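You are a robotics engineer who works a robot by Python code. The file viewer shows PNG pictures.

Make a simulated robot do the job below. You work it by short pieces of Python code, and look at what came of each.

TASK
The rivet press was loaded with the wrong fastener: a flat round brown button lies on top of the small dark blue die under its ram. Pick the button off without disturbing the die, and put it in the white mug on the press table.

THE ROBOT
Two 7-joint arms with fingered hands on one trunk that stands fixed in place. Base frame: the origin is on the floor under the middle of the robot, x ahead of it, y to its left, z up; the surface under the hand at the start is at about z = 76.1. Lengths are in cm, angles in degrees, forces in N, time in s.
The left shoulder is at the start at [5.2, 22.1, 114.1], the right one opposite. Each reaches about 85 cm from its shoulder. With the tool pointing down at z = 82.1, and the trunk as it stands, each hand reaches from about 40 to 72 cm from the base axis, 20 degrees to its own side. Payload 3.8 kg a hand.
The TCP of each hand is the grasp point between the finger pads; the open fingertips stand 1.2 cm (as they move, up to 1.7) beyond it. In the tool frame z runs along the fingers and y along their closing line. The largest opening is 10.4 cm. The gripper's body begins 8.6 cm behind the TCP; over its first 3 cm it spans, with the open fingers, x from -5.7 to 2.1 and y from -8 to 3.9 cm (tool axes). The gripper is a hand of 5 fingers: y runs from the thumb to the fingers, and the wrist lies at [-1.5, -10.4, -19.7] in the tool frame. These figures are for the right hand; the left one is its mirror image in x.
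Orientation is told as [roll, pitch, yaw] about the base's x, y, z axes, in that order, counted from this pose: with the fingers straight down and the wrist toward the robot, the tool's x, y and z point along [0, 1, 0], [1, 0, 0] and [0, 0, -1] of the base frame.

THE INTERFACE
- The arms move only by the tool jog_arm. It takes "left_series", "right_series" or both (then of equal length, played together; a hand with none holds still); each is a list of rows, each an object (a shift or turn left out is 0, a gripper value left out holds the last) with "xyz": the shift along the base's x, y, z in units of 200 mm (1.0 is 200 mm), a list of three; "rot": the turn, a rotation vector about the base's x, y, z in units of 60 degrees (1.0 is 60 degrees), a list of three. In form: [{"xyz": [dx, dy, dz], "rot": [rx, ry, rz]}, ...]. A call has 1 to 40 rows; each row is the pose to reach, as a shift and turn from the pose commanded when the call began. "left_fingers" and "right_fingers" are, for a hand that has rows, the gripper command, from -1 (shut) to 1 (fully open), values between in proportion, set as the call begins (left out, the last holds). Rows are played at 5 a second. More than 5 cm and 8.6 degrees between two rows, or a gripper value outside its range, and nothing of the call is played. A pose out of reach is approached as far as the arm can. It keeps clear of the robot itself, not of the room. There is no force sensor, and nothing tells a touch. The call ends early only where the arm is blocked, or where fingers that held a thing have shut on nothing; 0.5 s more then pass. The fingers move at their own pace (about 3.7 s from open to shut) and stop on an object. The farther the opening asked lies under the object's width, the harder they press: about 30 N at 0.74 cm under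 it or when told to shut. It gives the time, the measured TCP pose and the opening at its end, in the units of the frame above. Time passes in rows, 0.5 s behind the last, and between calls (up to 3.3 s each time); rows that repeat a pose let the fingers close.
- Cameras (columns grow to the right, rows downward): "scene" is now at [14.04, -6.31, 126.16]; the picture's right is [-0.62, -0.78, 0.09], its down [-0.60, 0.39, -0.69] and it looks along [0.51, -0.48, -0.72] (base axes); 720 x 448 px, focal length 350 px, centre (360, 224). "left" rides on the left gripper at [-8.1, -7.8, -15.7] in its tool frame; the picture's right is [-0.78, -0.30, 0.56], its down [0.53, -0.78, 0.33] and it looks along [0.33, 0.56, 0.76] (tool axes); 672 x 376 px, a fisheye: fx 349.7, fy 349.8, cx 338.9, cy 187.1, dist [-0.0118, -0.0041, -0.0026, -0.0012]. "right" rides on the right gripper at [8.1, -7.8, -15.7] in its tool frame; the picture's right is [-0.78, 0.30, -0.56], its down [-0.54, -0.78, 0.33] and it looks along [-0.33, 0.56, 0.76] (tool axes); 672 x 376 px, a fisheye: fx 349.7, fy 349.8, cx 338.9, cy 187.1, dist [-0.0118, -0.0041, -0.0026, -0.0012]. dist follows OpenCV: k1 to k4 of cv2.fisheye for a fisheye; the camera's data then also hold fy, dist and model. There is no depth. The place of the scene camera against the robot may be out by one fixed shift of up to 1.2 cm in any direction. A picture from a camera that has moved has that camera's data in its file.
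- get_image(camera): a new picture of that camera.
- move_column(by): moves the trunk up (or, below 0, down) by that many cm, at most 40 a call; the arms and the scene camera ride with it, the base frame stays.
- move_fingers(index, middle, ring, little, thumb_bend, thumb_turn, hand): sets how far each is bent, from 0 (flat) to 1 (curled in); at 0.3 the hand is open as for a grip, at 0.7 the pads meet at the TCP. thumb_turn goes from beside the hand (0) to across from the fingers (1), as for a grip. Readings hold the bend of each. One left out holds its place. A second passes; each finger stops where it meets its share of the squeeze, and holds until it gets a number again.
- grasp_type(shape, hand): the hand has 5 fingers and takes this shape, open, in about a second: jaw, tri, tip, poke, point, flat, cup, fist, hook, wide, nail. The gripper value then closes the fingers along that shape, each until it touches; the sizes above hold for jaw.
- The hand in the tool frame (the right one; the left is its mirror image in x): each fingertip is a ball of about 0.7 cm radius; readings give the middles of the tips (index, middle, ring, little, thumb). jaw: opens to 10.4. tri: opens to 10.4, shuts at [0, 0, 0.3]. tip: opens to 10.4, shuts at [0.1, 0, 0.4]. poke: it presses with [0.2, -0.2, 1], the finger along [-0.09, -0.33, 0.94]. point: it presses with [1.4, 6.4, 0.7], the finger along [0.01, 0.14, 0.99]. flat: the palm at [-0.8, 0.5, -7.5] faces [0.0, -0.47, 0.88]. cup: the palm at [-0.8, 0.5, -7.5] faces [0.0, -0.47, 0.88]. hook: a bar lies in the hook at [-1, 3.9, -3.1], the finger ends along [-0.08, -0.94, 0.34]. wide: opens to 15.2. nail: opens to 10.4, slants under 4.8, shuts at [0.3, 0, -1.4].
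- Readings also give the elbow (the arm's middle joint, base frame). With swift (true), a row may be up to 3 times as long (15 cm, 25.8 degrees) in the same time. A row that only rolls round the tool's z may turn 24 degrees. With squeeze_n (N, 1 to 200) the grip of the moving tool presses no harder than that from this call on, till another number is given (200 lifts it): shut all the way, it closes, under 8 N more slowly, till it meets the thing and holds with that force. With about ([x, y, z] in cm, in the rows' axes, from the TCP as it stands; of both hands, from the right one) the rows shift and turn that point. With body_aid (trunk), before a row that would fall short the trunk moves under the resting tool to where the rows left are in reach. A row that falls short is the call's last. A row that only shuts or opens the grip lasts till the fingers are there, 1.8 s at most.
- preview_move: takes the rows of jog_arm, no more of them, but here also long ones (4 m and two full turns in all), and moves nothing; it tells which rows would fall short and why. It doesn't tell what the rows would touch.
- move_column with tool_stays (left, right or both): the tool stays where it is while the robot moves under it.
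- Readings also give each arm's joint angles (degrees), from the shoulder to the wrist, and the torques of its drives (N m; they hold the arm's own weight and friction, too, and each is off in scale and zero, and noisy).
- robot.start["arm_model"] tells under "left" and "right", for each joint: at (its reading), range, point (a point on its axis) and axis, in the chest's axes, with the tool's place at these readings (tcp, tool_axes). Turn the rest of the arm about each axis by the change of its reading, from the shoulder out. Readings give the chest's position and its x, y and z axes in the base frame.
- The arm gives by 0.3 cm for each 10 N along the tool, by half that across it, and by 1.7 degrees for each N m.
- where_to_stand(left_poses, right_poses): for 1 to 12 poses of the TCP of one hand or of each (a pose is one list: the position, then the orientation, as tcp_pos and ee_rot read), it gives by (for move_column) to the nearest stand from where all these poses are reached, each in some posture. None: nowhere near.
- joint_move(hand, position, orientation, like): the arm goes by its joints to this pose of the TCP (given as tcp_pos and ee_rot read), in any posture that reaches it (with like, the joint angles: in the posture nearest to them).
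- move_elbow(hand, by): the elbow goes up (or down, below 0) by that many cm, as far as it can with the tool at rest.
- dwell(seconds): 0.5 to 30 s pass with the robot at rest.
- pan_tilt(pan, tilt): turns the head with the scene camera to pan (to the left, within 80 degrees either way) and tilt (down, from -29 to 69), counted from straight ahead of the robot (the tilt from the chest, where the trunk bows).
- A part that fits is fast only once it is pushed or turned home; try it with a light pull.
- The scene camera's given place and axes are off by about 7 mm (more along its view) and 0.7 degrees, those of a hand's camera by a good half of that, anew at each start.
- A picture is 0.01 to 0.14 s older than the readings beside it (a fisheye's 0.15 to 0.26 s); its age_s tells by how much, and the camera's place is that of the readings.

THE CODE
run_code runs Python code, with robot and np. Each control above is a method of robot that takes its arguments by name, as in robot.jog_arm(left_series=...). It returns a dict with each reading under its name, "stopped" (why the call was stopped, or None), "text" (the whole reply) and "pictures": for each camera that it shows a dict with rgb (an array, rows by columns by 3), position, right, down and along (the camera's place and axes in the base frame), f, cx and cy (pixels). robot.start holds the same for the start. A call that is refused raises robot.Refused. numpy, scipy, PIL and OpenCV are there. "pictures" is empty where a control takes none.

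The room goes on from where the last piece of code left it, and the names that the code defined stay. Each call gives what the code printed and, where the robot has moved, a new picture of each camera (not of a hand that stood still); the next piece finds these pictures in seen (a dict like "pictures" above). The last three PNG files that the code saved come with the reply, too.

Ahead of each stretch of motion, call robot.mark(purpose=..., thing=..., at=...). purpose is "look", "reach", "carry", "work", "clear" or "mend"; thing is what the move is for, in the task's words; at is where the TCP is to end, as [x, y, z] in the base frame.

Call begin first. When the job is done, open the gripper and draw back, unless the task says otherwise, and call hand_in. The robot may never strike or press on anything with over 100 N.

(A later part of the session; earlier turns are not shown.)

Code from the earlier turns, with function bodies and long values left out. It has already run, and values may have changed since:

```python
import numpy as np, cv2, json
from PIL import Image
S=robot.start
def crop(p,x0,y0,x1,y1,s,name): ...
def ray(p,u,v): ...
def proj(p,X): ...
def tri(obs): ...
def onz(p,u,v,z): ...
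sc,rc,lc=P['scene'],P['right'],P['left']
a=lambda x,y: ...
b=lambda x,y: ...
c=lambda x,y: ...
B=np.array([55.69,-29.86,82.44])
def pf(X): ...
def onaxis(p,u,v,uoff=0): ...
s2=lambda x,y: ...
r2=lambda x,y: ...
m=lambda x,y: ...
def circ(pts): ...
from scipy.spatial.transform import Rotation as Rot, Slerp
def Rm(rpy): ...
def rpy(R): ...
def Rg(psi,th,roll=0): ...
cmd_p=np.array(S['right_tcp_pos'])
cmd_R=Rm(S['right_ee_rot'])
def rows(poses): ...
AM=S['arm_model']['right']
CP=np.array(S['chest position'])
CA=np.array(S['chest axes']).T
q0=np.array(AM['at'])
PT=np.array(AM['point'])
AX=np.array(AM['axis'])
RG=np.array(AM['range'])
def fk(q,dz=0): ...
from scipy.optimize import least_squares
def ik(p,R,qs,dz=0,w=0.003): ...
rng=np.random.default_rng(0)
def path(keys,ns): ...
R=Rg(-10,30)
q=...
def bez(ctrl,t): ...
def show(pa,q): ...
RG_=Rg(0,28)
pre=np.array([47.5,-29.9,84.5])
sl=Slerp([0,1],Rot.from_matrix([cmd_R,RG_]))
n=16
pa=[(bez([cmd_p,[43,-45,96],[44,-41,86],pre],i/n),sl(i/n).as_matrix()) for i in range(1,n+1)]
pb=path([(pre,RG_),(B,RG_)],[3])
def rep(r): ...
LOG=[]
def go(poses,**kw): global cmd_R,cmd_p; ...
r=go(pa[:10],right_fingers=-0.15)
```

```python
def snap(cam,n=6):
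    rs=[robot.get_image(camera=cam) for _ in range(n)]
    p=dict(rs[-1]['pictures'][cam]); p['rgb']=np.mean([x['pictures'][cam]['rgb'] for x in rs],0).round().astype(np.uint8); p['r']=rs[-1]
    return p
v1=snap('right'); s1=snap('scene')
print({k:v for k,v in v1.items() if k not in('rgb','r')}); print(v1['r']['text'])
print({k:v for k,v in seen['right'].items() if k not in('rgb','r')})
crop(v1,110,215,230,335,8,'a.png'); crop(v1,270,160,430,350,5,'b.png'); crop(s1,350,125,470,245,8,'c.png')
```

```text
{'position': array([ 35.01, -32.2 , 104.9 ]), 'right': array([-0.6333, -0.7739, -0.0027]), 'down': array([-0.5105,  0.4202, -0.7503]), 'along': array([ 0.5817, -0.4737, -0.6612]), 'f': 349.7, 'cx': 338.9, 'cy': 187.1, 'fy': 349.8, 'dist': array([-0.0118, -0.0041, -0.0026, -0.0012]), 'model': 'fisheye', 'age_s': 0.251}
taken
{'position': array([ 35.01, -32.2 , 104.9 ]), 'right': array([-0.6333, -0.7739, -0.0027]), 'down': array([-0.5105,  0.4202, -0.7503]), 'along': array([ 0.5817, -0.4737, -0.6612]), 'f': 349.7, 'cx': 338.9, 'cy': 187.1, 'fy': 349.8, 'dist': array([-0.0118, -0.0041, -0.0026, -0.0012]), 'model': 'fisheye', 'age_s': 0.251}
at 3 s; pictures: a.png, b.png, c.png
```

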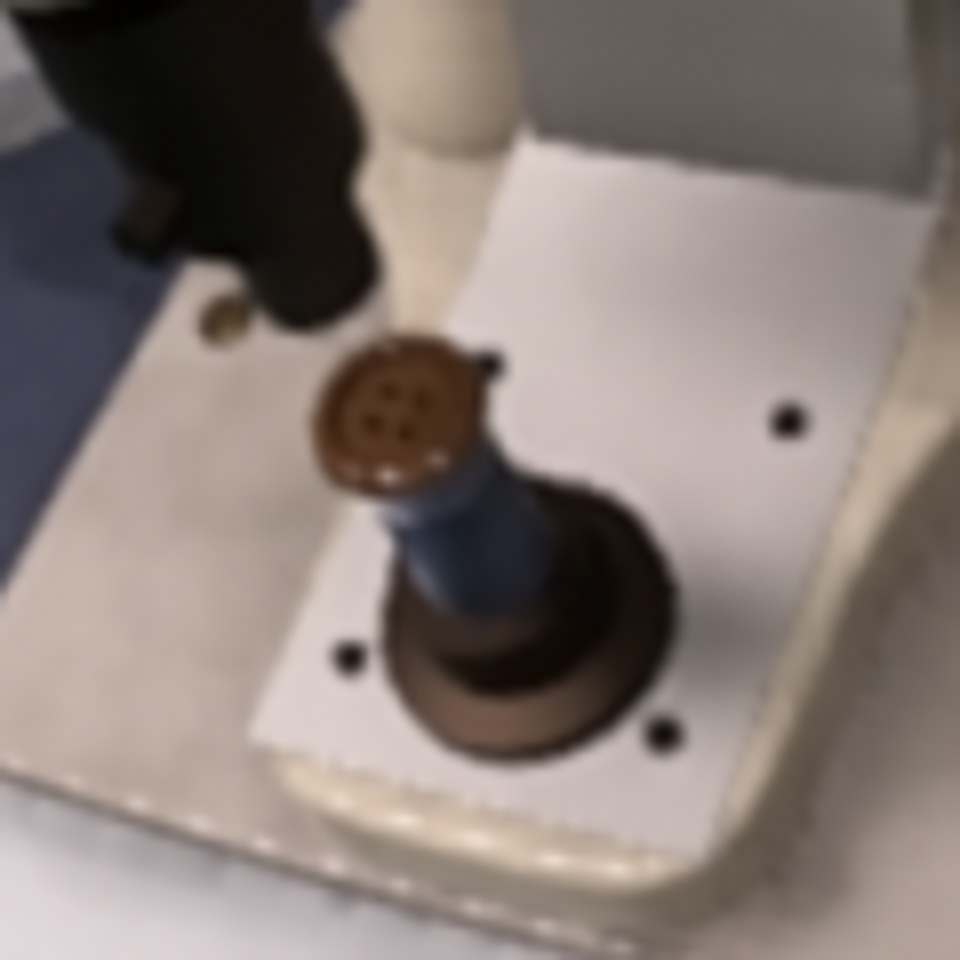

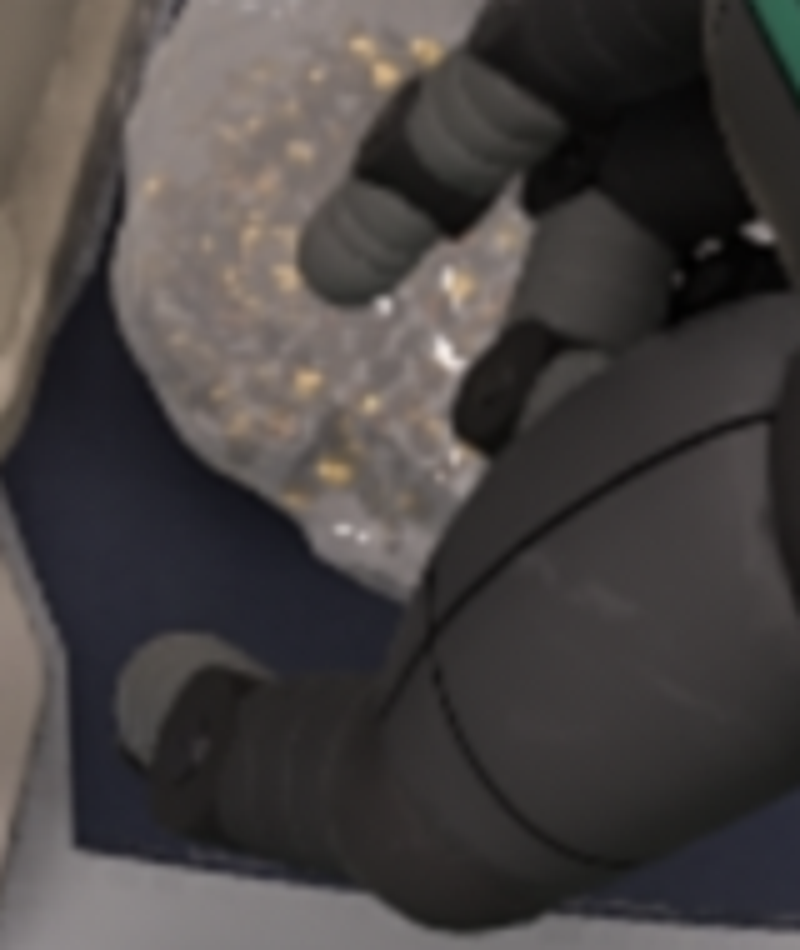

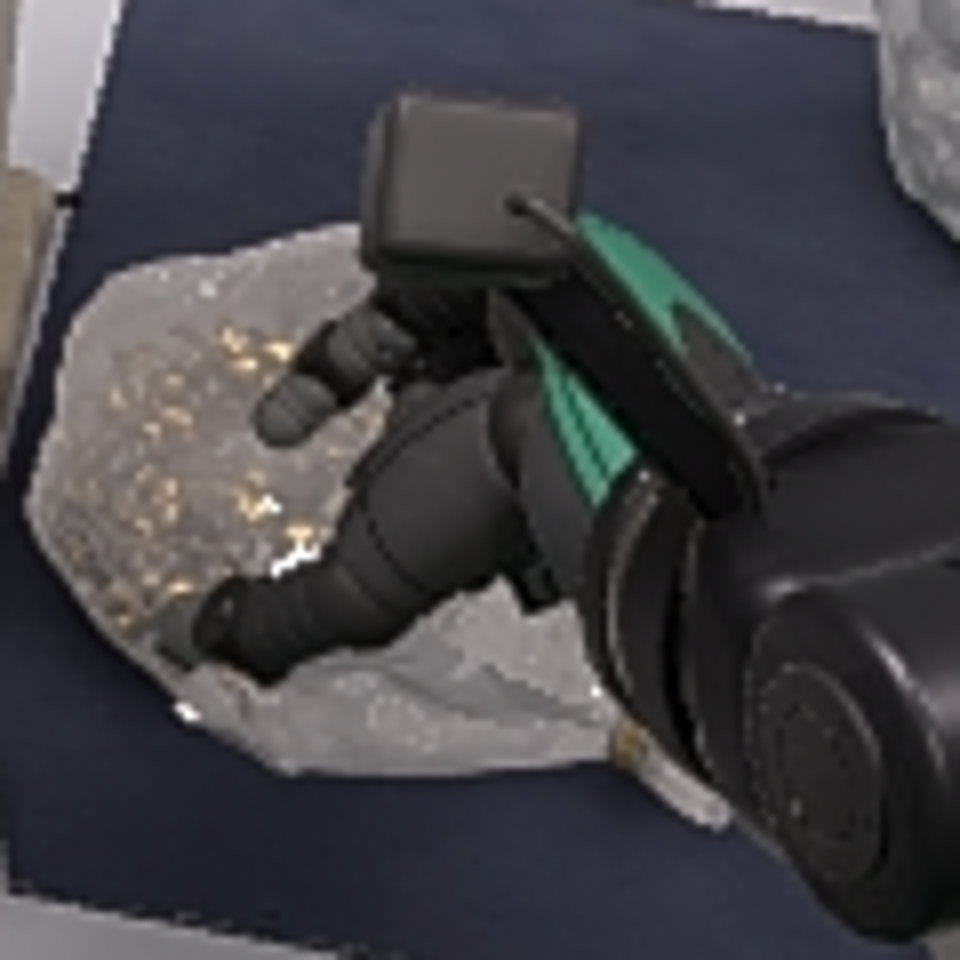

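```python
r=go(pa[10:])
v2=snap('right'); s2_=snap('scene'); l2=snap('left')
print(proj(v2,B))
u,v=proj(v2,B).astype(int)
print(u-60,v-50)
crop(v2,u-60,v-50,u+90,v+100,6,'a.png'); crop(v2,270,160,430,350,5,'b.png'); crop(l2,512,100,672,280,5,'c.png')
```

```text
stopped None
time 6.3
right_tcp_pos [47.55, -30.1, 84.66]
right_ee_rot [62.0, 0.1, -90.3]
right_width 4.53
right_bend [0.53, 0.93, 0.95, 0.96, 0.53, 1.0]
right_fingertips [[0.1, 2.83, 0.37], [-0.95, -0.25, -4.72], [-2.45, -0.69, -5.5], [-3.62, -0.8, -6.2], [0.06, -3.06, 0.24]]
right_joint angles [-9.9, 19.4, -12.6, 128.4, -45.8, -72.1, 137.1]
right_elbow [-0.77, -31.12, 86.93]
chest position [1.31, -0.03, 114.68]
[254.84958116 260.13350999]
194 210
at 6 s; pictures: scene, right, a.png, b.png, c.png
```

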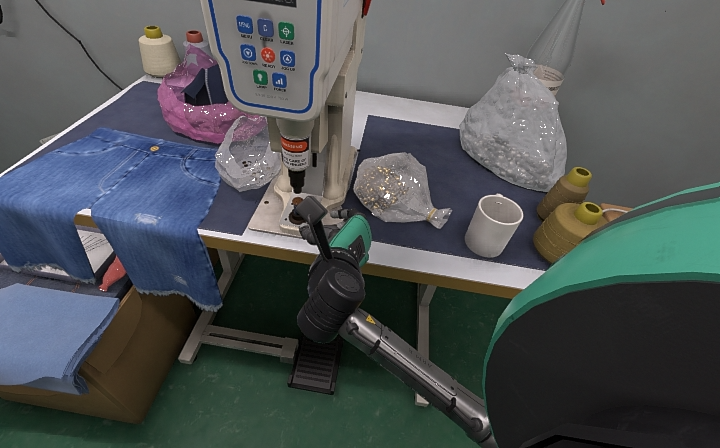

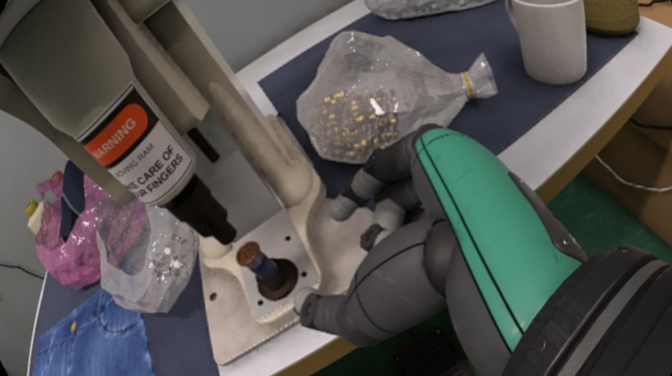

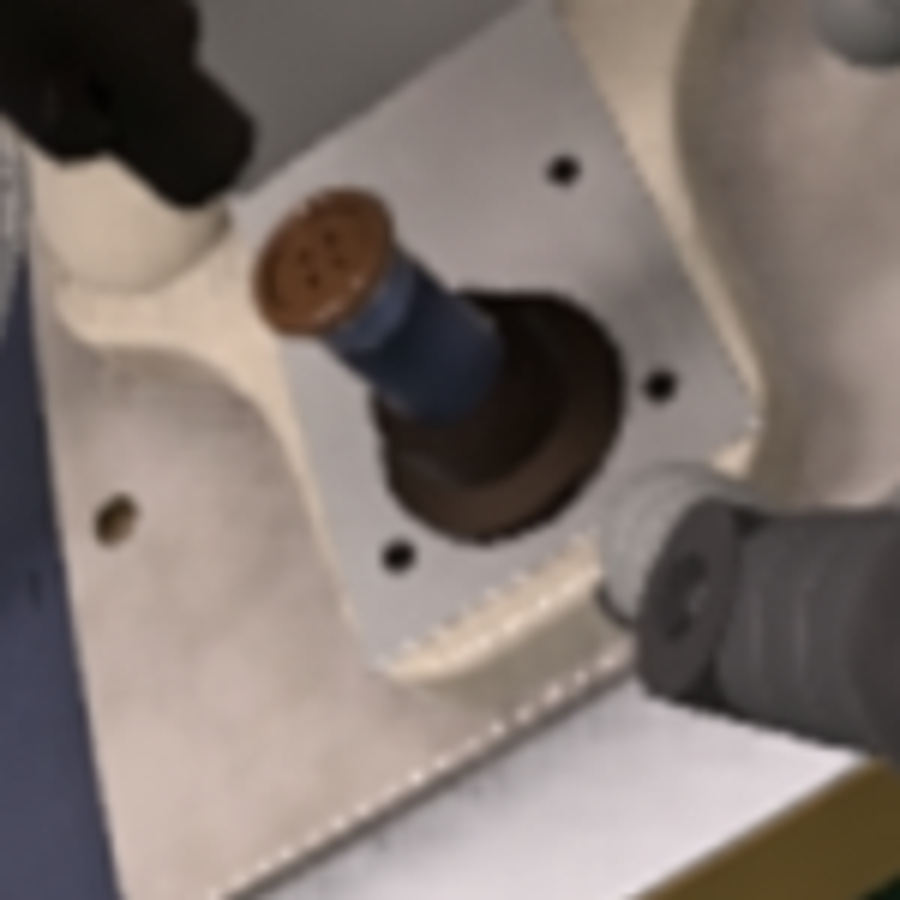

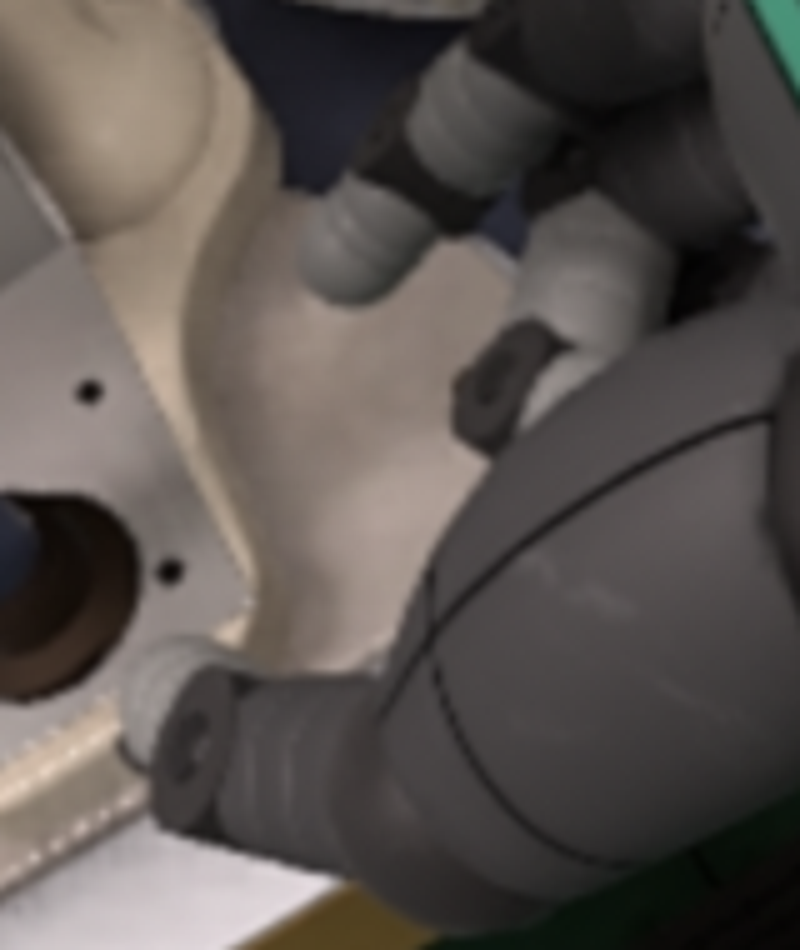

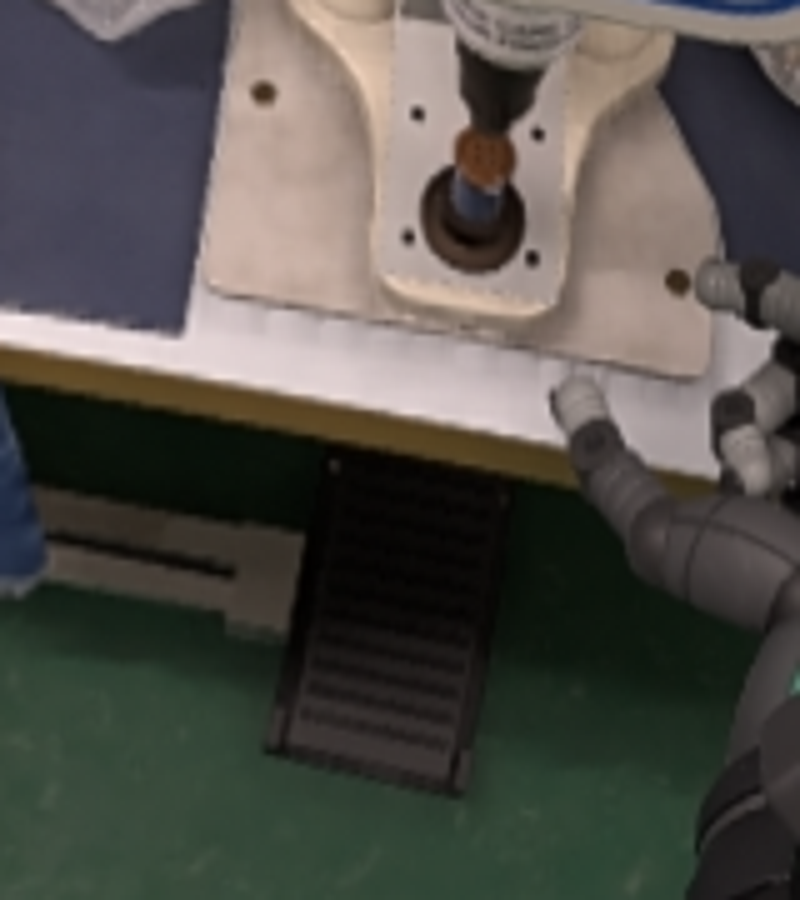

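```python
def blob(p,u,v,r=3):
    g=p['rgb'].astype(float).mean(2)
    for _ in range(4):
        ys,xs=np.mgrid[int(round(v))-r-2:int(round(v))+r+3,int(round(u))-r-2:int(round(u))+r+3]
        d=np.hypot(xs-u,ys-v);w=g[ys,xs];bg=np.median(w[(d>r-.5)&(d<r+1.2)]);mn=w[d<=r].min()
        k=np.clip(bg-w-0.3*(bg-mn),0,None)*(d<=r);u,v=(k*xs).sum()/k.sum(),(k*ys).sum()/k.sum()
    return p,u,v
f1=lambda x,y:(v1,110+x/8-.5,215+y/8-.5)
f2=lambda x,y:(v2,194+x/6-.5,210+y/6-.5)
fl=lambda x,y:(l2,512+x/5-.5,100+y/5-.5)
fh=lambda x,y:(v2,270+x/5-.5,160+y/5-.5)
fs=lambda x,y:(s1,350+x/8-.5,125+y/8-.5)
views={'sc':(sc,'s'),'s1':(s1,'s'),'rc':(rc,'r'),'v1':(v1,'r'),'v2':(v2,'r'),'lc':(lc,'l'),'l2':(l2,'l')}
OB={'btn':[a(405,493),b(354,406),c(444,428),f1(397,413),f2(320,259),fl(485,156)],
'FL':[blob(*a(321,623),2),blob(*b(268,397),2),blob(*c(337,541),2),blob(*f1(350,657)),blob(*f2(398,556)),blob(*fl(408,237),2)],
'FR':[blob(*a(480,650),2),blob(*b(306,575),2),blob(*c(510,572),2),blob(*f1(662,734)),blob(*f2(660,385)),blob(*fl(532,258),2)],
'BR':[blob(*a(518,540),2),blob(*b(487,543),2),blob(*c(518,399),2),blob(*f1(788,421)),blob(*f2(562,170)),blob(*fl(538,134),2),blob(s1,*a(518,540)[1:],2)],
'BL':[blob(*b(447,372),2),blob(*c(350,370),2),blob(*fl(417,113),2)],
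'PR':[blob(*a(690,701),4),blob(*b(393,824),4),blob(*c(715,605),4),blob(v1,257,317,6),blob(s1,*a(690,701)[1:],4)],
'PL':[blob(*a(185,506),4),blob(*c(135,341),4),blob(*f2(116,520),5),blob(*fl(264,93),4),f1(225,320),blob(s1,*a(185,506)[1:],4)],
}
def W(r,x): return np.array(r['right_tcp_pos'])+Rm(r['right_ee_rot'])@np.array(x)
KN=[(W(LOG[1],LOG[1]['right_fingertips'][0]),fh(352,252),1.5),(W(LOG[1],LOG[1]['right_fingertips'][4]),fh(185,700),3),
(W(LOG[1],LOG[1]['right_fingertips'][0]),fl(716,283),1),(W(LOG[1],LOG[1]['right_fingertips'][4]),fl(577,399),1),
(W(LOG[0],LOG[0]['right_fingertips'][0]),fs(282,420),1),(W(LOG[0],LOG[0]['right_fingertips'][4]),fs(185,630),1)]
def adj(p,d):
    q=dict(p);M=np.c_[p['right'],p['down'],p['along']]
    q['position']=p['position']+M@d[:3];M=M@Rot.from_rotvec(np.radians(d[3:])).as_matrix();q['right'],q['down'],q['along']=M.T;return q
def bundle(useKN=True,verbose=True):
    names=list(OB);vn=list(views);cams='srl'
    x0=np.r_[np.zeros(18+6*len(vn)),np.concatenate([tri(OB[n])[0] for n in names])]
    def unpack(x):
        return {id(views[k][0]):adj(views[k][0],x[6*cams.index(views[k][1]):][:6]+x[18+6*i:][:6]) for i,k in enumerate(vn)},dict(zip(names,x[18+6*len(vn):].reshape(-1,3)))
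    def f(x):
        A,X=unpack(x);res=[]
        for n in names:
            for p,u,v in OB[n]: res+=list((proj(A[id(p)],X[n])-[u,v])/0.35)
        if useKN:
            for Xk,(p,u,v),s in KN: res+=list((proj(A[id(p)],Xk)-[u,v])/s)
        res+=list(x[:6]/[.8,.8,1,.6,.6,.6])+list(x[6:12]/[.3,.3,.4,.35,.35,.35])+list(x[12:18]/[.3,.3,.4,.35,.35,.35])
        res+=list((x[18:18+6*len(vn)].reshape(-1,6)/[.04,.04,.04,.08,.08,.08]).ravel())
        return np.array(res)
    s=least_squares(f,x0);A,X=unpack(s.x);C=np.sqrt(np.diag(np.linalg.inv(s.jac.T@s.jac)))
    if verbose:
        print('cost',s.cost);print(s.x[:18].reshape(3,6).round(2))
        for i,n in enumerate(names): print(n,X[n].round(2),C[18+6*len(vn)+3*i:][:3].round(2),[np.linalg.norm(proj(A[id(p)],X[n])-[u,v]).round(1).item() for p,u,v in OB[n]])
        print([(proj(A[id(p)],Xk)-[u,v]).round(1).tolist() for Xk,(p,u,v),_ in KN])
    return A,X,s.x
bundle(False);A,X,xs=bundle(True)
```

```text
cost 14.18596218617699
[[ 0.51  0.1   0.24  0.49 -0.13 -0.13]
 [ 0.38 -0.01 -0.14  0.09 -0.02 -0.32]
 [-0.02 -0.33 -0.22  0.67 -0.14  0.05]]
btn [ 55.9  -30.25  82.83] [0.23 0.19 0.42] [0.3, 0.2, 0.3, 0.3, 0.3, 0.3]
FL [ 56.8  -28.    78.54] [0.25 0.18 0.46] [0.1, 0.3, 0.0, 0.3, 0.3, 0.2]
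FR [ 53.71 -31.08  78.47] [0.22 0.2  0.46] [0.1, 0.1, 0.2, 0.2, 0.3, 0.3]
BR [ 56.83 -34.26  78.5 ] [0.24 0.22 0.45] [0.1, 0.3, 0.2, 0.1, 0.3, 0.0, 0.1]
BL [ 59.89 -31.12  78.68] [0.27 0.2  0.49] [0.0, 0.0, 0.0]
PR [ 50.42 -35.77  76.76] [0.2  0.23 0.49] [0.2, 0.3, 0.3, 0.3, 0.0]
PL [ 64.6  -27.85  76.97] [0.32 0.18 0.48] [0.3, 0.1, 0.2, 0.1, 0.2, 0.0]
[[1.4, -0.7], [3.6, -0.6], [0.5, 0.7], [1.5, 1.5], [1.8, -0.4], [3.7, -0.2]]
cost 19.1467794396223
[[ 1.02  0.02 -0.19  0.37 -0.39 -0.28]
 [ 0.53 -0.09 -0.26  0.02 -0.11 -0.53]
 [-0.07 -0.24 -0.42  0.56 -0.13 -0.03]]
btn [ 55.78 -30.28  82.82] [0.14 0.12 0.22] [0.4, 0.2, 0.3, 0.3, 0.2, 0.3]
FL [ 56.67 -28.02  78.51] [0.16 0.12 0.25] [0.1, 0.3, 0.0, 0.3, 0.3, 0.2]
FR [ 53.58 -31.12  78.46] [0.14 0.12 0.24] [0.1, 0.1, 0.2, 0.2, 0.2, 0.3]
BR [ 56.71 -34.3   78.49] [0.15 0.13 0.24] [0.1, 0.3, 0.2, 0.1, 0.2, 0.1, 0.1]
BL [ 59.77 -31.15  78.65] [0.18 0.13 0.29] [0.0, 0.0, 0.0]
PR [ 50.28 -35.84  76.74] [0.14 0.14 0.26] [0.3, 0.3, 0.2, 0.3, 0.2]
PL [ 64.49 -27.84  76.93] [0.22 0.13 0.29] [0.2, 0.1, 0.2, 0.1, 0.2, 0.0]
[[-0.7, 0.3], [0.9, -0.3], [-0.3, 0.2], [0.7, 0.7], [0.3, -0.2], [2.0, -0.2]]
at 6 s; pictures: none, as the robot has not moved
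```

```python
def sheet(items,name,h=12,s=10,cols=5):
    n=len(items);rws=(n+cols-1)//cols;im=Image.new('RGB',(cols*(2*h+1)*s,rws*(2*h+1)*s))
    for i,(p,u,v) in enumerate(items):
        M=np.array([[s,0,(h+.5)*s-.5-s*u],[0,s,(h+.5)*s-.5-s*v]],float)
        t=cv2.warpAffine(p['rgb'],M,((2*h+1)*s,)*2,flags=cv2.INTER_CUBIC)
        t=(255*(t/255.)**.7).astype(np.uint8)
        cc=int((h+.5)*s);cv2.drawMarker(t,(cc,cc),(255,0,0),cv2.MARKER_CROSS,14,1);cv2.putText(t,str(i),(3,15),0,.5,(0,255,0))
        im.paste(Image.fromarray(t),((i%cols)*(2*h+1)*s,(i//cols)*(2*h+1)*s))
    im.save(name)
EX={'matFL':tri([(A[id(v1)],284,329),(A[id(rc)],177.5,235)])[0],'matBL':tri([(A[id(v1)],329,86),(A[id(s1)],368,115)])[0],'mat2':onz(A[id(l2)],*fl(185,333)[1:],76.3),'gold':tri([(A[id(v1)],46,172),(A[id(s1)],154,148),(A[id(l2)],428,61)])[0]}
it=[]
for n,Xx in EX.items():
    print(n,Xx)
    for p in (s1,rc,v1,v2,l2): it.append((p,*proj(A[id(p)],Xx)))
sheet(it,'a.png')
print([(i,round(u,1),round(v,1)) for i,(p,u,v) in enumerate(it)])
it2=[(rc,*proj(A[id(rc)],W(S,S['right_fingertips'][k]))) for k in (0,1,2,3,4)]+[(v1,*proj(A[id(v1)],W(LOG[0],LOG[0]['right_fingertips'][k]))) for k in (0,4)]+[(l2,*proj(A[id(l2)],W(LOG[1],LOG[1]['right_fingertips'][k]))) for k in (0,4)]
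sheet(it2,'b.png',h=22,s=8,cols=3)
```

```text
matFL [ 48.41 -37.47  75.3 ]
matBL [ 79.91 -66.81  78.67]
mat2 [ 59.34 -20.3   76.3 ]
gold [ 93.87 -14.9   77.05]
[(0, np.float64(350.0), np.float64(237.0)), (1, np.float64(177.1), np.float64(234.2)), (2, np.float64(285.5), np.float64(329.1)), (3, np.float64(394.4), np.float64(230.0)), (4, np.float64(657.7), np.float64(163.1)), (5, np.float64(368.2), np.float64(114.8)), (6, np.float64(375.2), np.float64(178.3)), (7, np.float64(328.7), np.float64(86.3)), (8, np.float64(257.6), np.float64(77.5)), (9, np.float64(631.5), np.float64(-23.1)), (10, np.float64(242.2), np.float64(234.2)), (11, np.float64(131.0), np.float64(125.8)), (12, np.float64(95.7), np.float64(320.5)), (13, np.float64(221.6), np.float64(383.1)), (14, np.float64(548.5), np.float64(166.1)), (15, np.float64(153.7), np.float64(148.1)), (16, np.float64(212.3), np.float64(9.5)), (17, np.float64(45.5), np.float64(173.2)), (18, np.float64(73.2), np.float64(326.8)), (19, np.float64(428.5), np.float64(59.7))]
at 6 s; pictures: a.png, b.png
```

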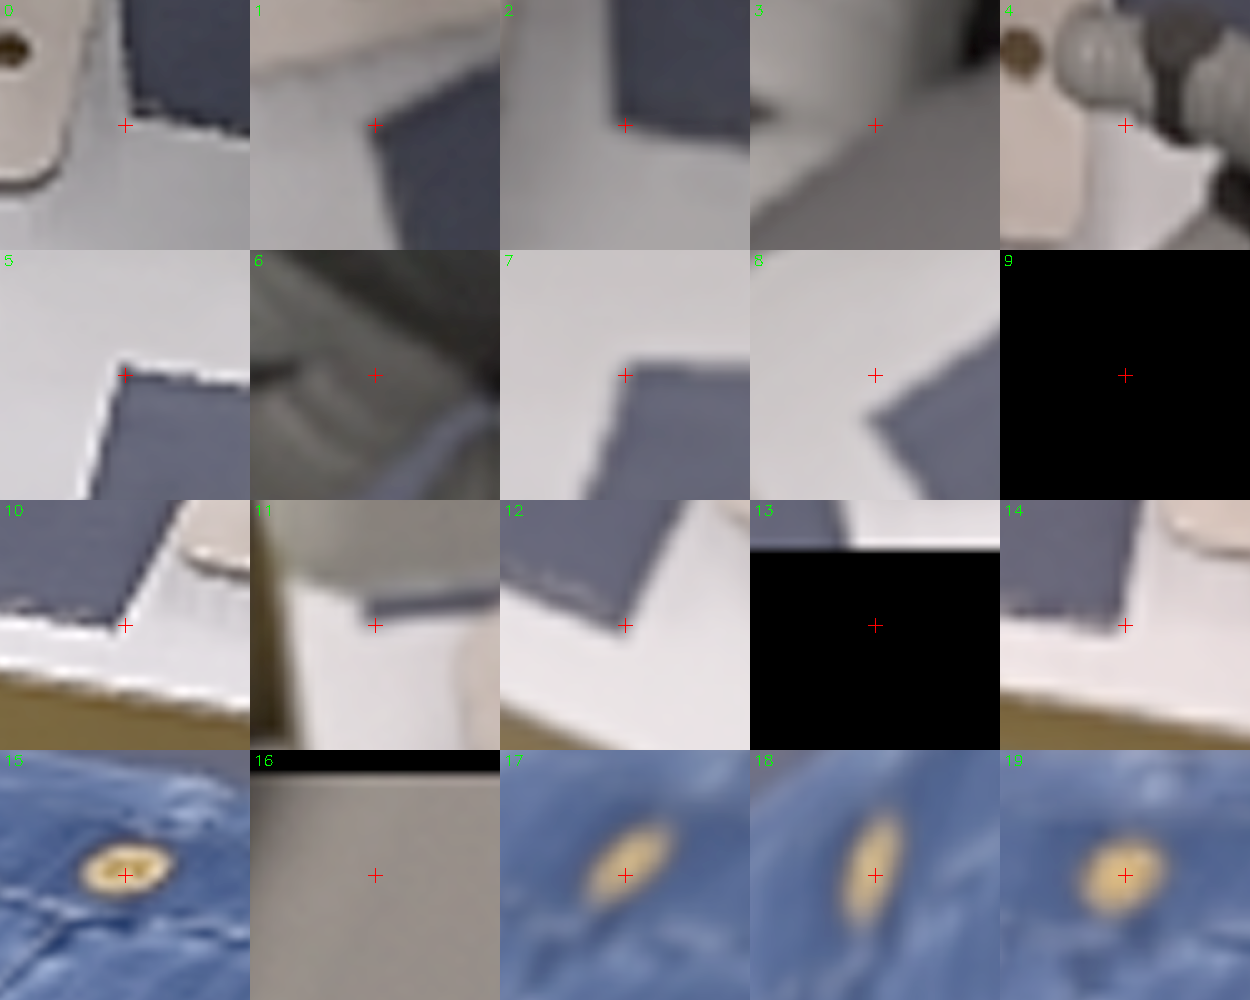

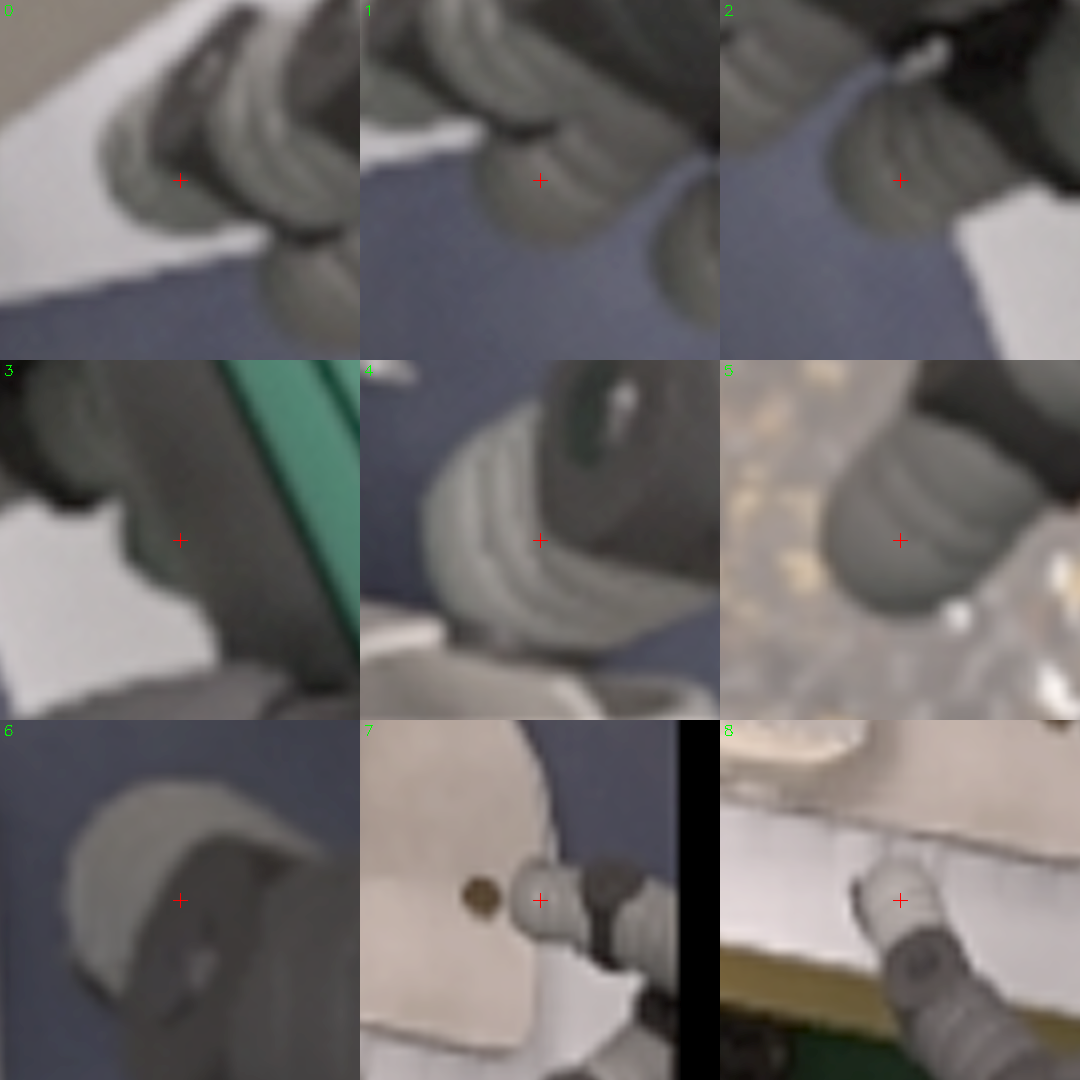

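```python
off={0:(.8,-1.1),1:(-.8,.2),2:(-1.2,.3),5:(-.4,-.9),7:(-.2,-1.5),8:(-1.1,4.5),10:(-.9,.6),11:(-1.3,-.1),12:(-.2,1.3),14:(-.5,1),15:(.1,-.6),17:(.5,-1.2),18:(-.3,-.4),19:(-.3,.2)}
for j,n in enumerate(EX): OB[n]=[(it[i][0],it[i][1]+off[i][0],it[i][2]+off[i][1]) for i in off if i//5==j]
for k,o in {0:(-.5,-2.5),1:(1.2,-1),2:(.4,-2.1),4:(-.2,-.4)}.items(): KN.append((W(S,S['right_fingertips'][k]),(rc,it2[k][1]+o[0],it2[k][2]+o[1]),1.5))
A,X,xs=bundle(True)
def ring(cn,r,n=72): t=np.linspace(0,2*np.pi,n);return np.array(cn)+np.c_[r*np.cos(t),r*np.sin(t),0*t]
def overlay(p,q,cn,curves,name,h=35,s=12):
    u,v=proj(q,cn);M=np.array([[s,0,h*s-s*u],[0,s,h*s-s*v]],float)
    t=cv2.warpAffine(p['rgb'],M,(2*h*s,)*2,flags=cv2.INTER_CUBIC);t=(255*(t/255.)**.65).astype(np.uint8)
    for cu,col in curves:
        for x in cu: cv2.circle(t,tuple(int(round(z)) for z in M@np.r_[proj(q,x),1]),1,col,-1)
    Image.fromarray(t).save(name)
bt=X['btn']
cur=[(ring(bt,1.05),(255,0,0)),(ring(bt-[0,0,.3],1.05),(0,255,0)),(ring(bt-[0,0,2.6],.8),(255,255,0))]
overlay(v2,A[id(v2)],bt,cur,'a.png');overlay(v1,A[id(v1)],bt,cur,'b.png')
```

```text
cost 28.735775949934666
[[ 1.29  0.28  0.11  0.59 -0.66 -0.24]
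 [ 0.61 -0.08 -0.12 -0.09 -0.25 -0.29]
 [-0.07 -0.19 -0.59  0.77 -0.28  0.12]]
btn [ 55.79 -30.3   82.79] [0.11 0.08 0.15] [0.3, 0.1, 0.3, 0.2, 0.2, 0.3]
FL [ 56.69 -28.03  78.51] [0.12 0.08 0.18] [0.1, 0.3, 0.1, 0.2, 0.2, 0.1]
FR [ 53.59 -31.12  78.46] [0.11 0.09 0.18] [0.0, 0.1, 0.1, 0.1, 0.2, 0.2]
BR [ 56.71 -34.3   78.48] [0.12 0.1  0.18] [0.1, 0.3, 0.1, 0.1, 0.2, 0.0, 0.1]
BL [ 59.79 -31.17  78.64] [0.14 0.1  0.23] [0.1, 0.1, 0.1]
PR [ 50.26 -35.81  76.77] [0.11 0.1  0.2 ] [0.2, 0.2, 0.2, 0.2, 0.1]
PL [ 64.54 -27.86  76.93] [0.17 0.09 0.21] [0.2, 0.1, 0.2, 0.1, 0.1, 0.1]
matFL [ 48.09 -37.24  76.07] [0.12 0.11 0.24] [0.3, 0.4, 0.4]
matBL [ 83.79 -69.75  76.43] [0.58 0.55 0.39] [0.2, 0.4, 0.3]
mat2 [ 59.35 -20.14  76.19] [0.15 0.09 0.22] [0.2, 0.4, 0.2, 0.1]
gold [ 94.22 -14.96  77.12] [0.45 0.13 0.32] [0.1, 0.4, 0.2, 0.3]
[[-1.0, -0.1], [0.5, -0.1], [-0.4, -0.1], [0.7, 0.5], [0.5, -0.6], [2.0, -0.6], [0.2, 1.3], [-1.3, -0.2], [-0.2, 0.8], [0.1, 0.7]]
at 6 s; pictures: a.png, b.png
```

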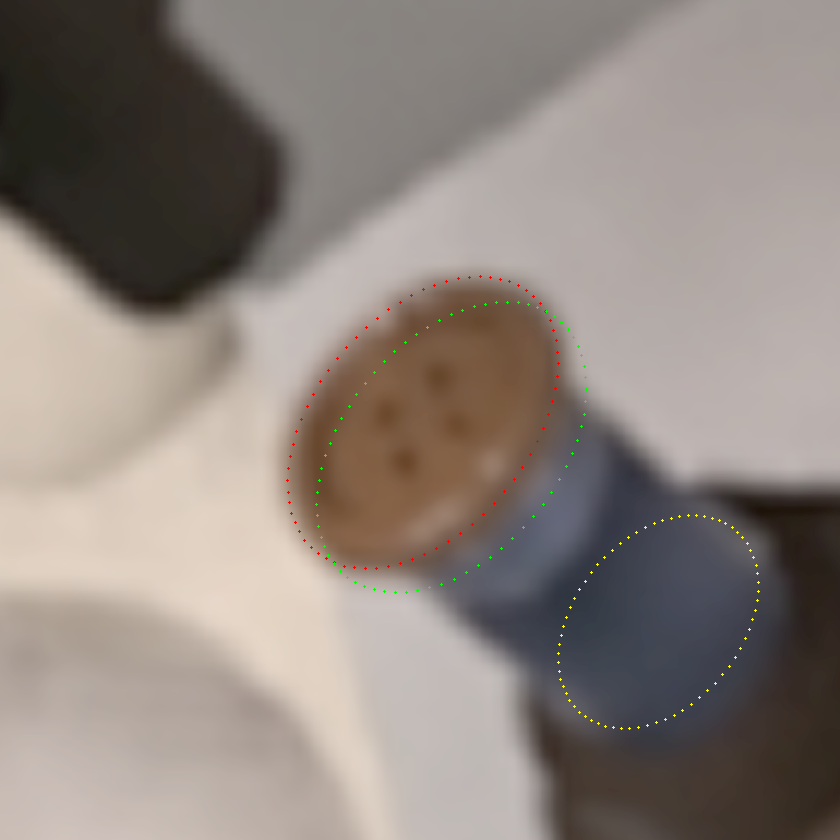

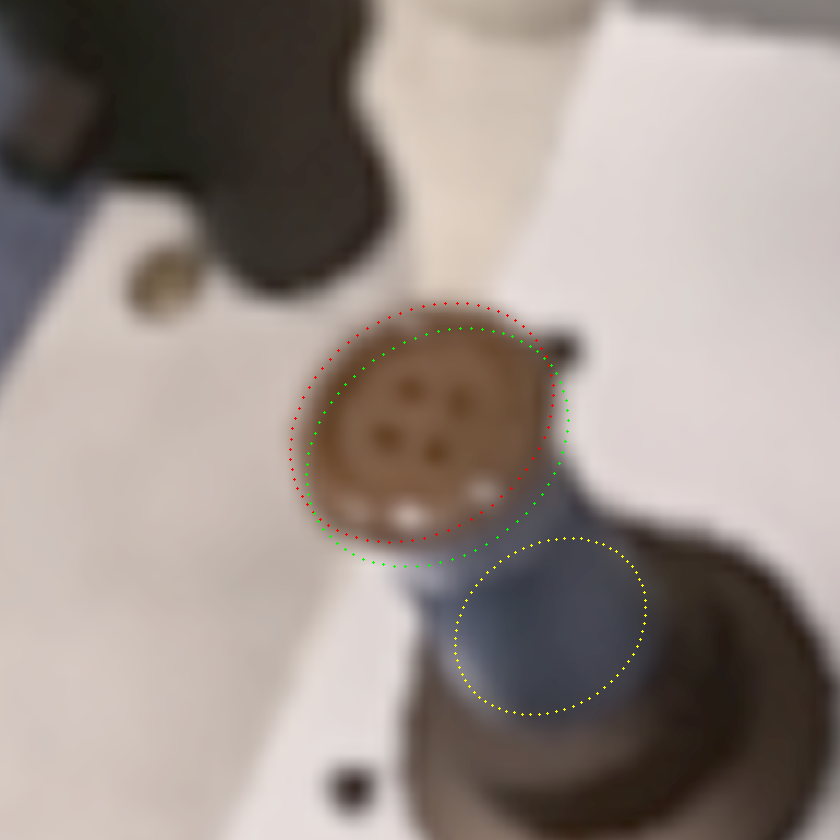

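```python
Bm=np.array([55.79,-30.30,82.70])
G=Bm-RG_@[0.08,-0.04,0.32];print(G)
robot.mark(purpose='reach',thing='brown button on the die',at=G.round(2).tolist())
p0=cmd_p.copy();Gc=G+[0,0.08,-0.03]
ps=[(bez([p0,[51.5,Gc[1],Gc[2]+0.2],Gc],t),RG_) for t in (.2,.45,.68,.85,.96,1,1)]
r=go(ps,right_fingers=-0.3)
v3=snap('right');l3=snap('left');s3=snap('scene')
def cal(p,cam): return adj(p,xs[6*'srl'.index(cam):][:6])
def tips(r): return W(r,r['right_fingertips'][0]),W(r,r['right_fingertips'][4])
ti,tt=tips(r);print(ti,tt,(ti+tt)/2)
cur=[(ring(Bm+[0,0,.03],1.03),(255,0,0)),(np.linspace(ti,tt,40),(0,255,0))]
overlay(v3,cal(v3,'r'),Bm,cur,'a.png',h=70,s=7);overlay(l3,cal(l3,'l'),Bm,cur,'b.png');overlay(s3,cal(s3,'s'),Bm,cur,'c.png')
```

```text
[ 55.46989905 -30.34        82.77959509]
stopped None
time 8.3
right_tcp_pos [55.53, -30.33, 82.85]
right_ee_rot [61.9, 0.2, -90.1]
right_width 3.4
right_bend [0.56, 0.93, 0.95, 0.96, 0.57, 1.0]
right_fingertips [[0.03, 2.54, 0.33], [-0.93, -0.41, -4.78], [-2.45, -0.69, -5.5], [-3.62, -0.8, -6.2], [0.04, -2.6, 0.28]]
right_joint angles [4.9, 16.1, -13.7, 111.7, -43.8, -68.4, 136.4]
right_elbow [6.13, -29.69, 85.98]
chest position [1.31, -0.03, 114.68]
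[ 55.83079944 -32.8700632   82.71216442] [ 55.80037401 -27.73014658  82.76247803] [ 55.81558672 -30.30010489  82.73732122]
at 8 s; pictures: scene, right, a.png, b.png, c.png
```

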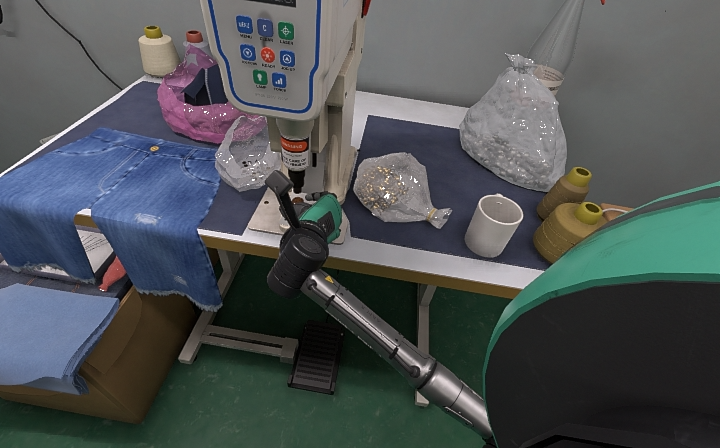

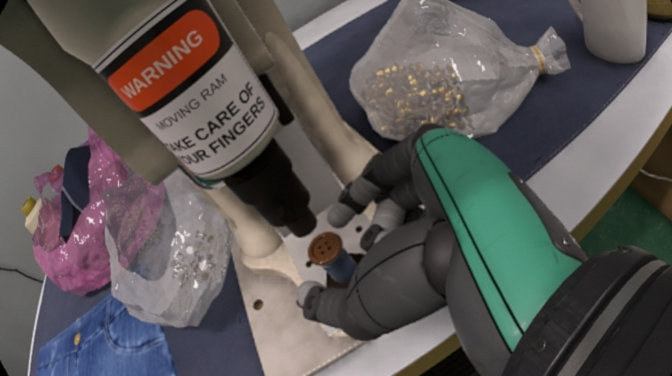

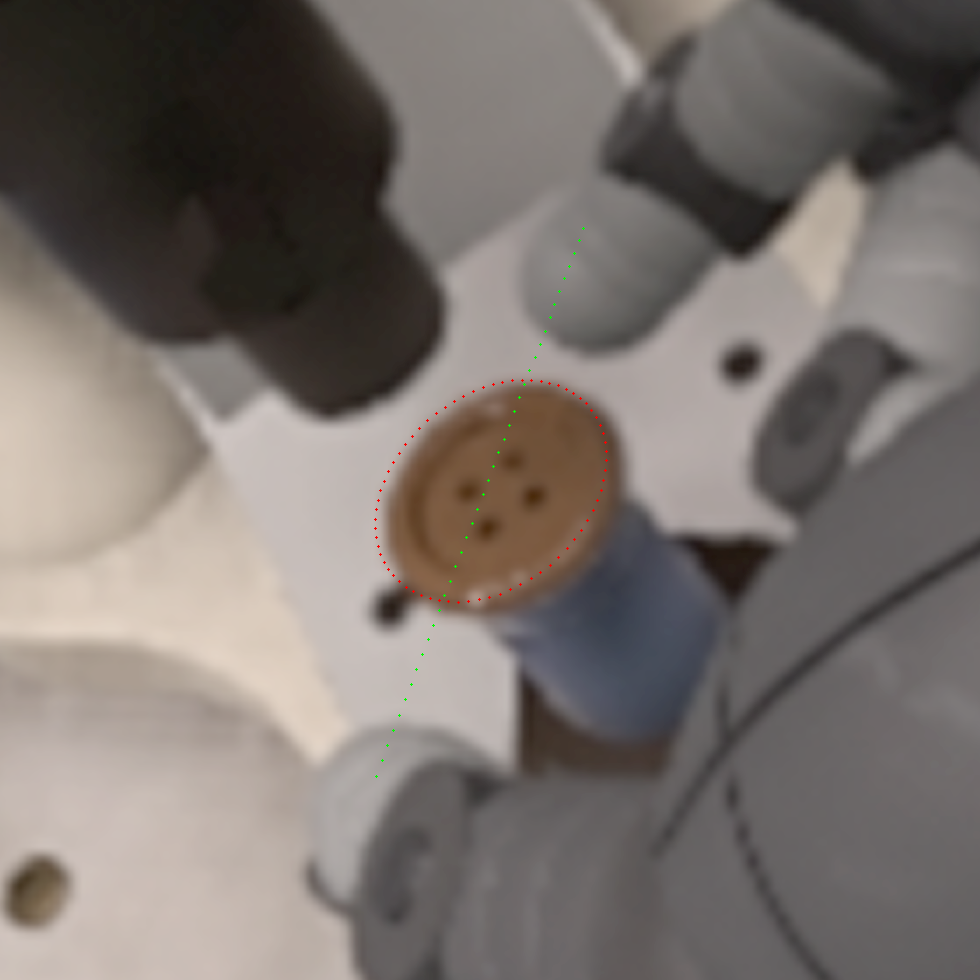

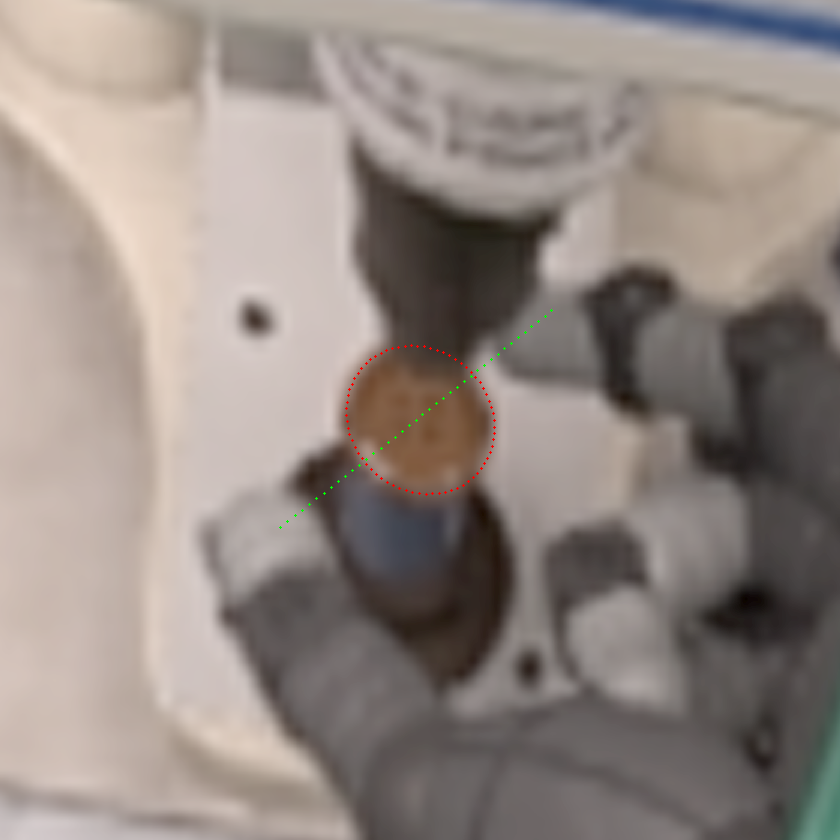

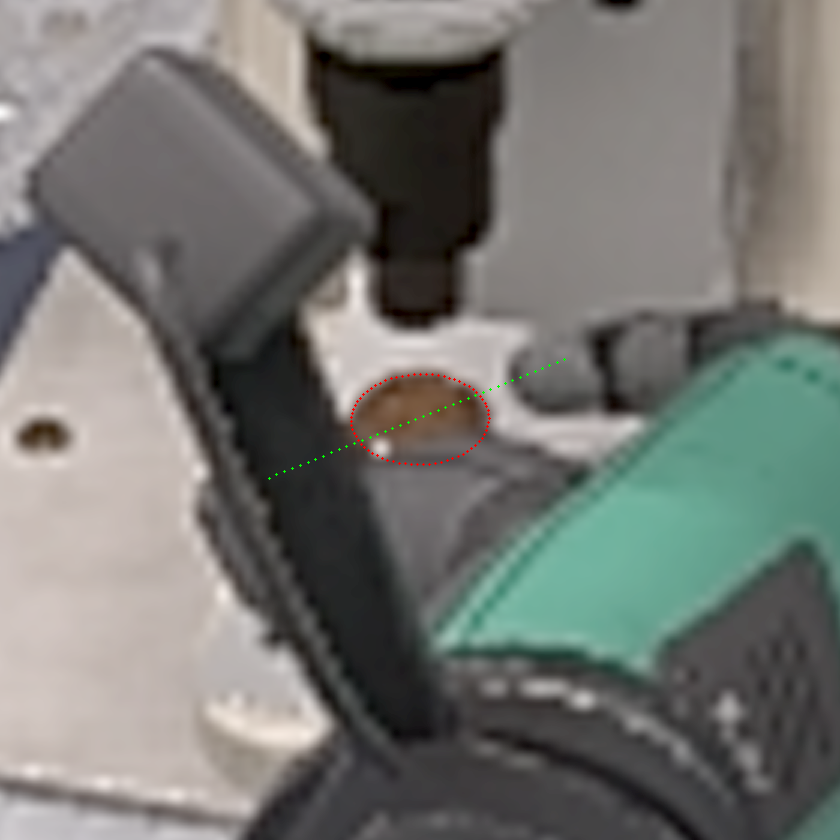

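```python
uc,vc=proj(cal(v3,'r'),Bm);print(uc,vc)
f3=lambda x,y:(v3,uc+(x-490)/7,vc+(y-490)/7)
views['v3']=(v3,'r')
OB['btn'].append(f3(501,494));OB['BR'].append(blob(*f3(741,363),4));OB['PL'].append(blob(*f3(37,890),7));OB['gold'].append((v3,77.3,339.5))
A,X,xs=bundle(True)
print(robot.preview_move(right_series=[dict(xyz=[0,0,0])])['text'])
r3=LOG[-1];R3=Rm(r3['right_ee_rot'])
def tool_cam():
    p=dict(v3);R=R3;p['position']=R.T@(v3['position']-r3['right_tcp_pos'])
    for k in('right','down','along'):p[k]=R.T@v3[k]
    return cal(p,'r')
TC=tool_cam()
ims=[]
for p in (v2,v3):
    s=7;x0,y0=285,185
    t=cv2.resize(p['rgb'][y0:y0+140,x0:x0+85],None,fx=s,fy=s,interpolation=cv2.INTER_CUBIC);t=np.clip(t*1.4,0,255).astype(np.uint8)
    for y in np.arange(-3.5,3.6,.5):
        u,v=proj(TC,[.06,y,.31+.015*y]);cv2.circle(t,(int((u-x0+.5)*s),int((v-y0+.5)*s)),3 if y%1==0 else 1,(255,0,0),-1)
    ims.append(t)
Image.fromarray(np.hstack(ims)).save('a.png')
M3=np.c_[A[id(v3)]['right'],A[id(v3)]['down'],A[id(v3)]['along']];Mt=np.c_[TC['right'],TC['down'],TC['along']]
print('btn in tool',TC['position']+Mt@M3.T@(X['btn']-A[id(v3)]['position']))
```

```text
322.5052710427839 246.867158385307
cost 46.88758471021919
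[[ 1.33  0.18  0.06  0.5  -0.68 -0.46]
 [ 0.59 -0.09 -0.08 -0.12 -0.27 -0.3 ]
 [-0.07 -0.18 -0.62  0.62 -0.28  0.01]]
btn [ 55.78 -30.3   82.75] [0.1  0.08 0.14] [0.3, 0.1, 0.3, 0.2, 0.2, 0.3, 0.1]
FL [ 56.68 -28.02  78.45] [0.11 0.08 0.17] [0.1, 0.2, 0.0, 0.2, 0.2, 0.1]
FR [ 53.57 -31.11  78.41] [0.1  0.08 0.16] [0.0, 0.0, 0.2, 0.1, 0.2, 0.2]
BR [ 56.71 -34.29  78.44] [0.1  0.09 0.16] [0.0, 0.2, 0.1, 0.2, 0.3, 0.0, 0.1, 0.3]
BL [ 59.79 -31.16  78.56] [0.13 0.1  0.22] [0.1, 0.1, 0.1]
PR [ 50.23 -35.81  76.76] [0.1  0.09 0.18] [0.2, 0.2, 0.2, 0.2, 0.1]
PL [ 64.53 -27.85  76.84] [0.15 0.09 0.19] [0.2, 0.0, 0.2, 0.1, 0.1, 0.2, 0.2]
matFL [ 48.05 -37.23  76.08] [0.11 0.1  0.23] [0.3, 0.4, 0.4]
matBL [ 83.97 -69.8   76.25] [0.55 0.51 0.36] [0.1, 0.4, 0.4]
mat2 [ 59.34 -20.12  76.1 ] [0.14 0.08 0.21] [0.1, 0.3, 0.2, 0.0]
gold [ 94.34 -14.8   76.83] [0.41 0.12 0.28] [0.1, 0.8, 0.6, 0.2, 1.0]
[[-1.2, -0.4], [0.1, -0.2], [-0.5, -0.2], [0.6, 0.4], [0.5, -0.5], [2.0, -0.4], [0.6, 1.2], [-0.9, -0.3], [0.1, 0.8], [0.3, 0.9]]
every row is in reach
right fingertips at the last pose, as now bent (base frame): [[55.8, -32.7, 82.7], [50.9, -29.8, 84.3], [49.4, -29.5, 83.2], [48.3, -29.4, 82.6], [55.7, -27.6, 82.7]]
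btn in tool [-0.05479759 -0.04549744  0.25218712]
at 8 s; pictures: scene, a.png
```

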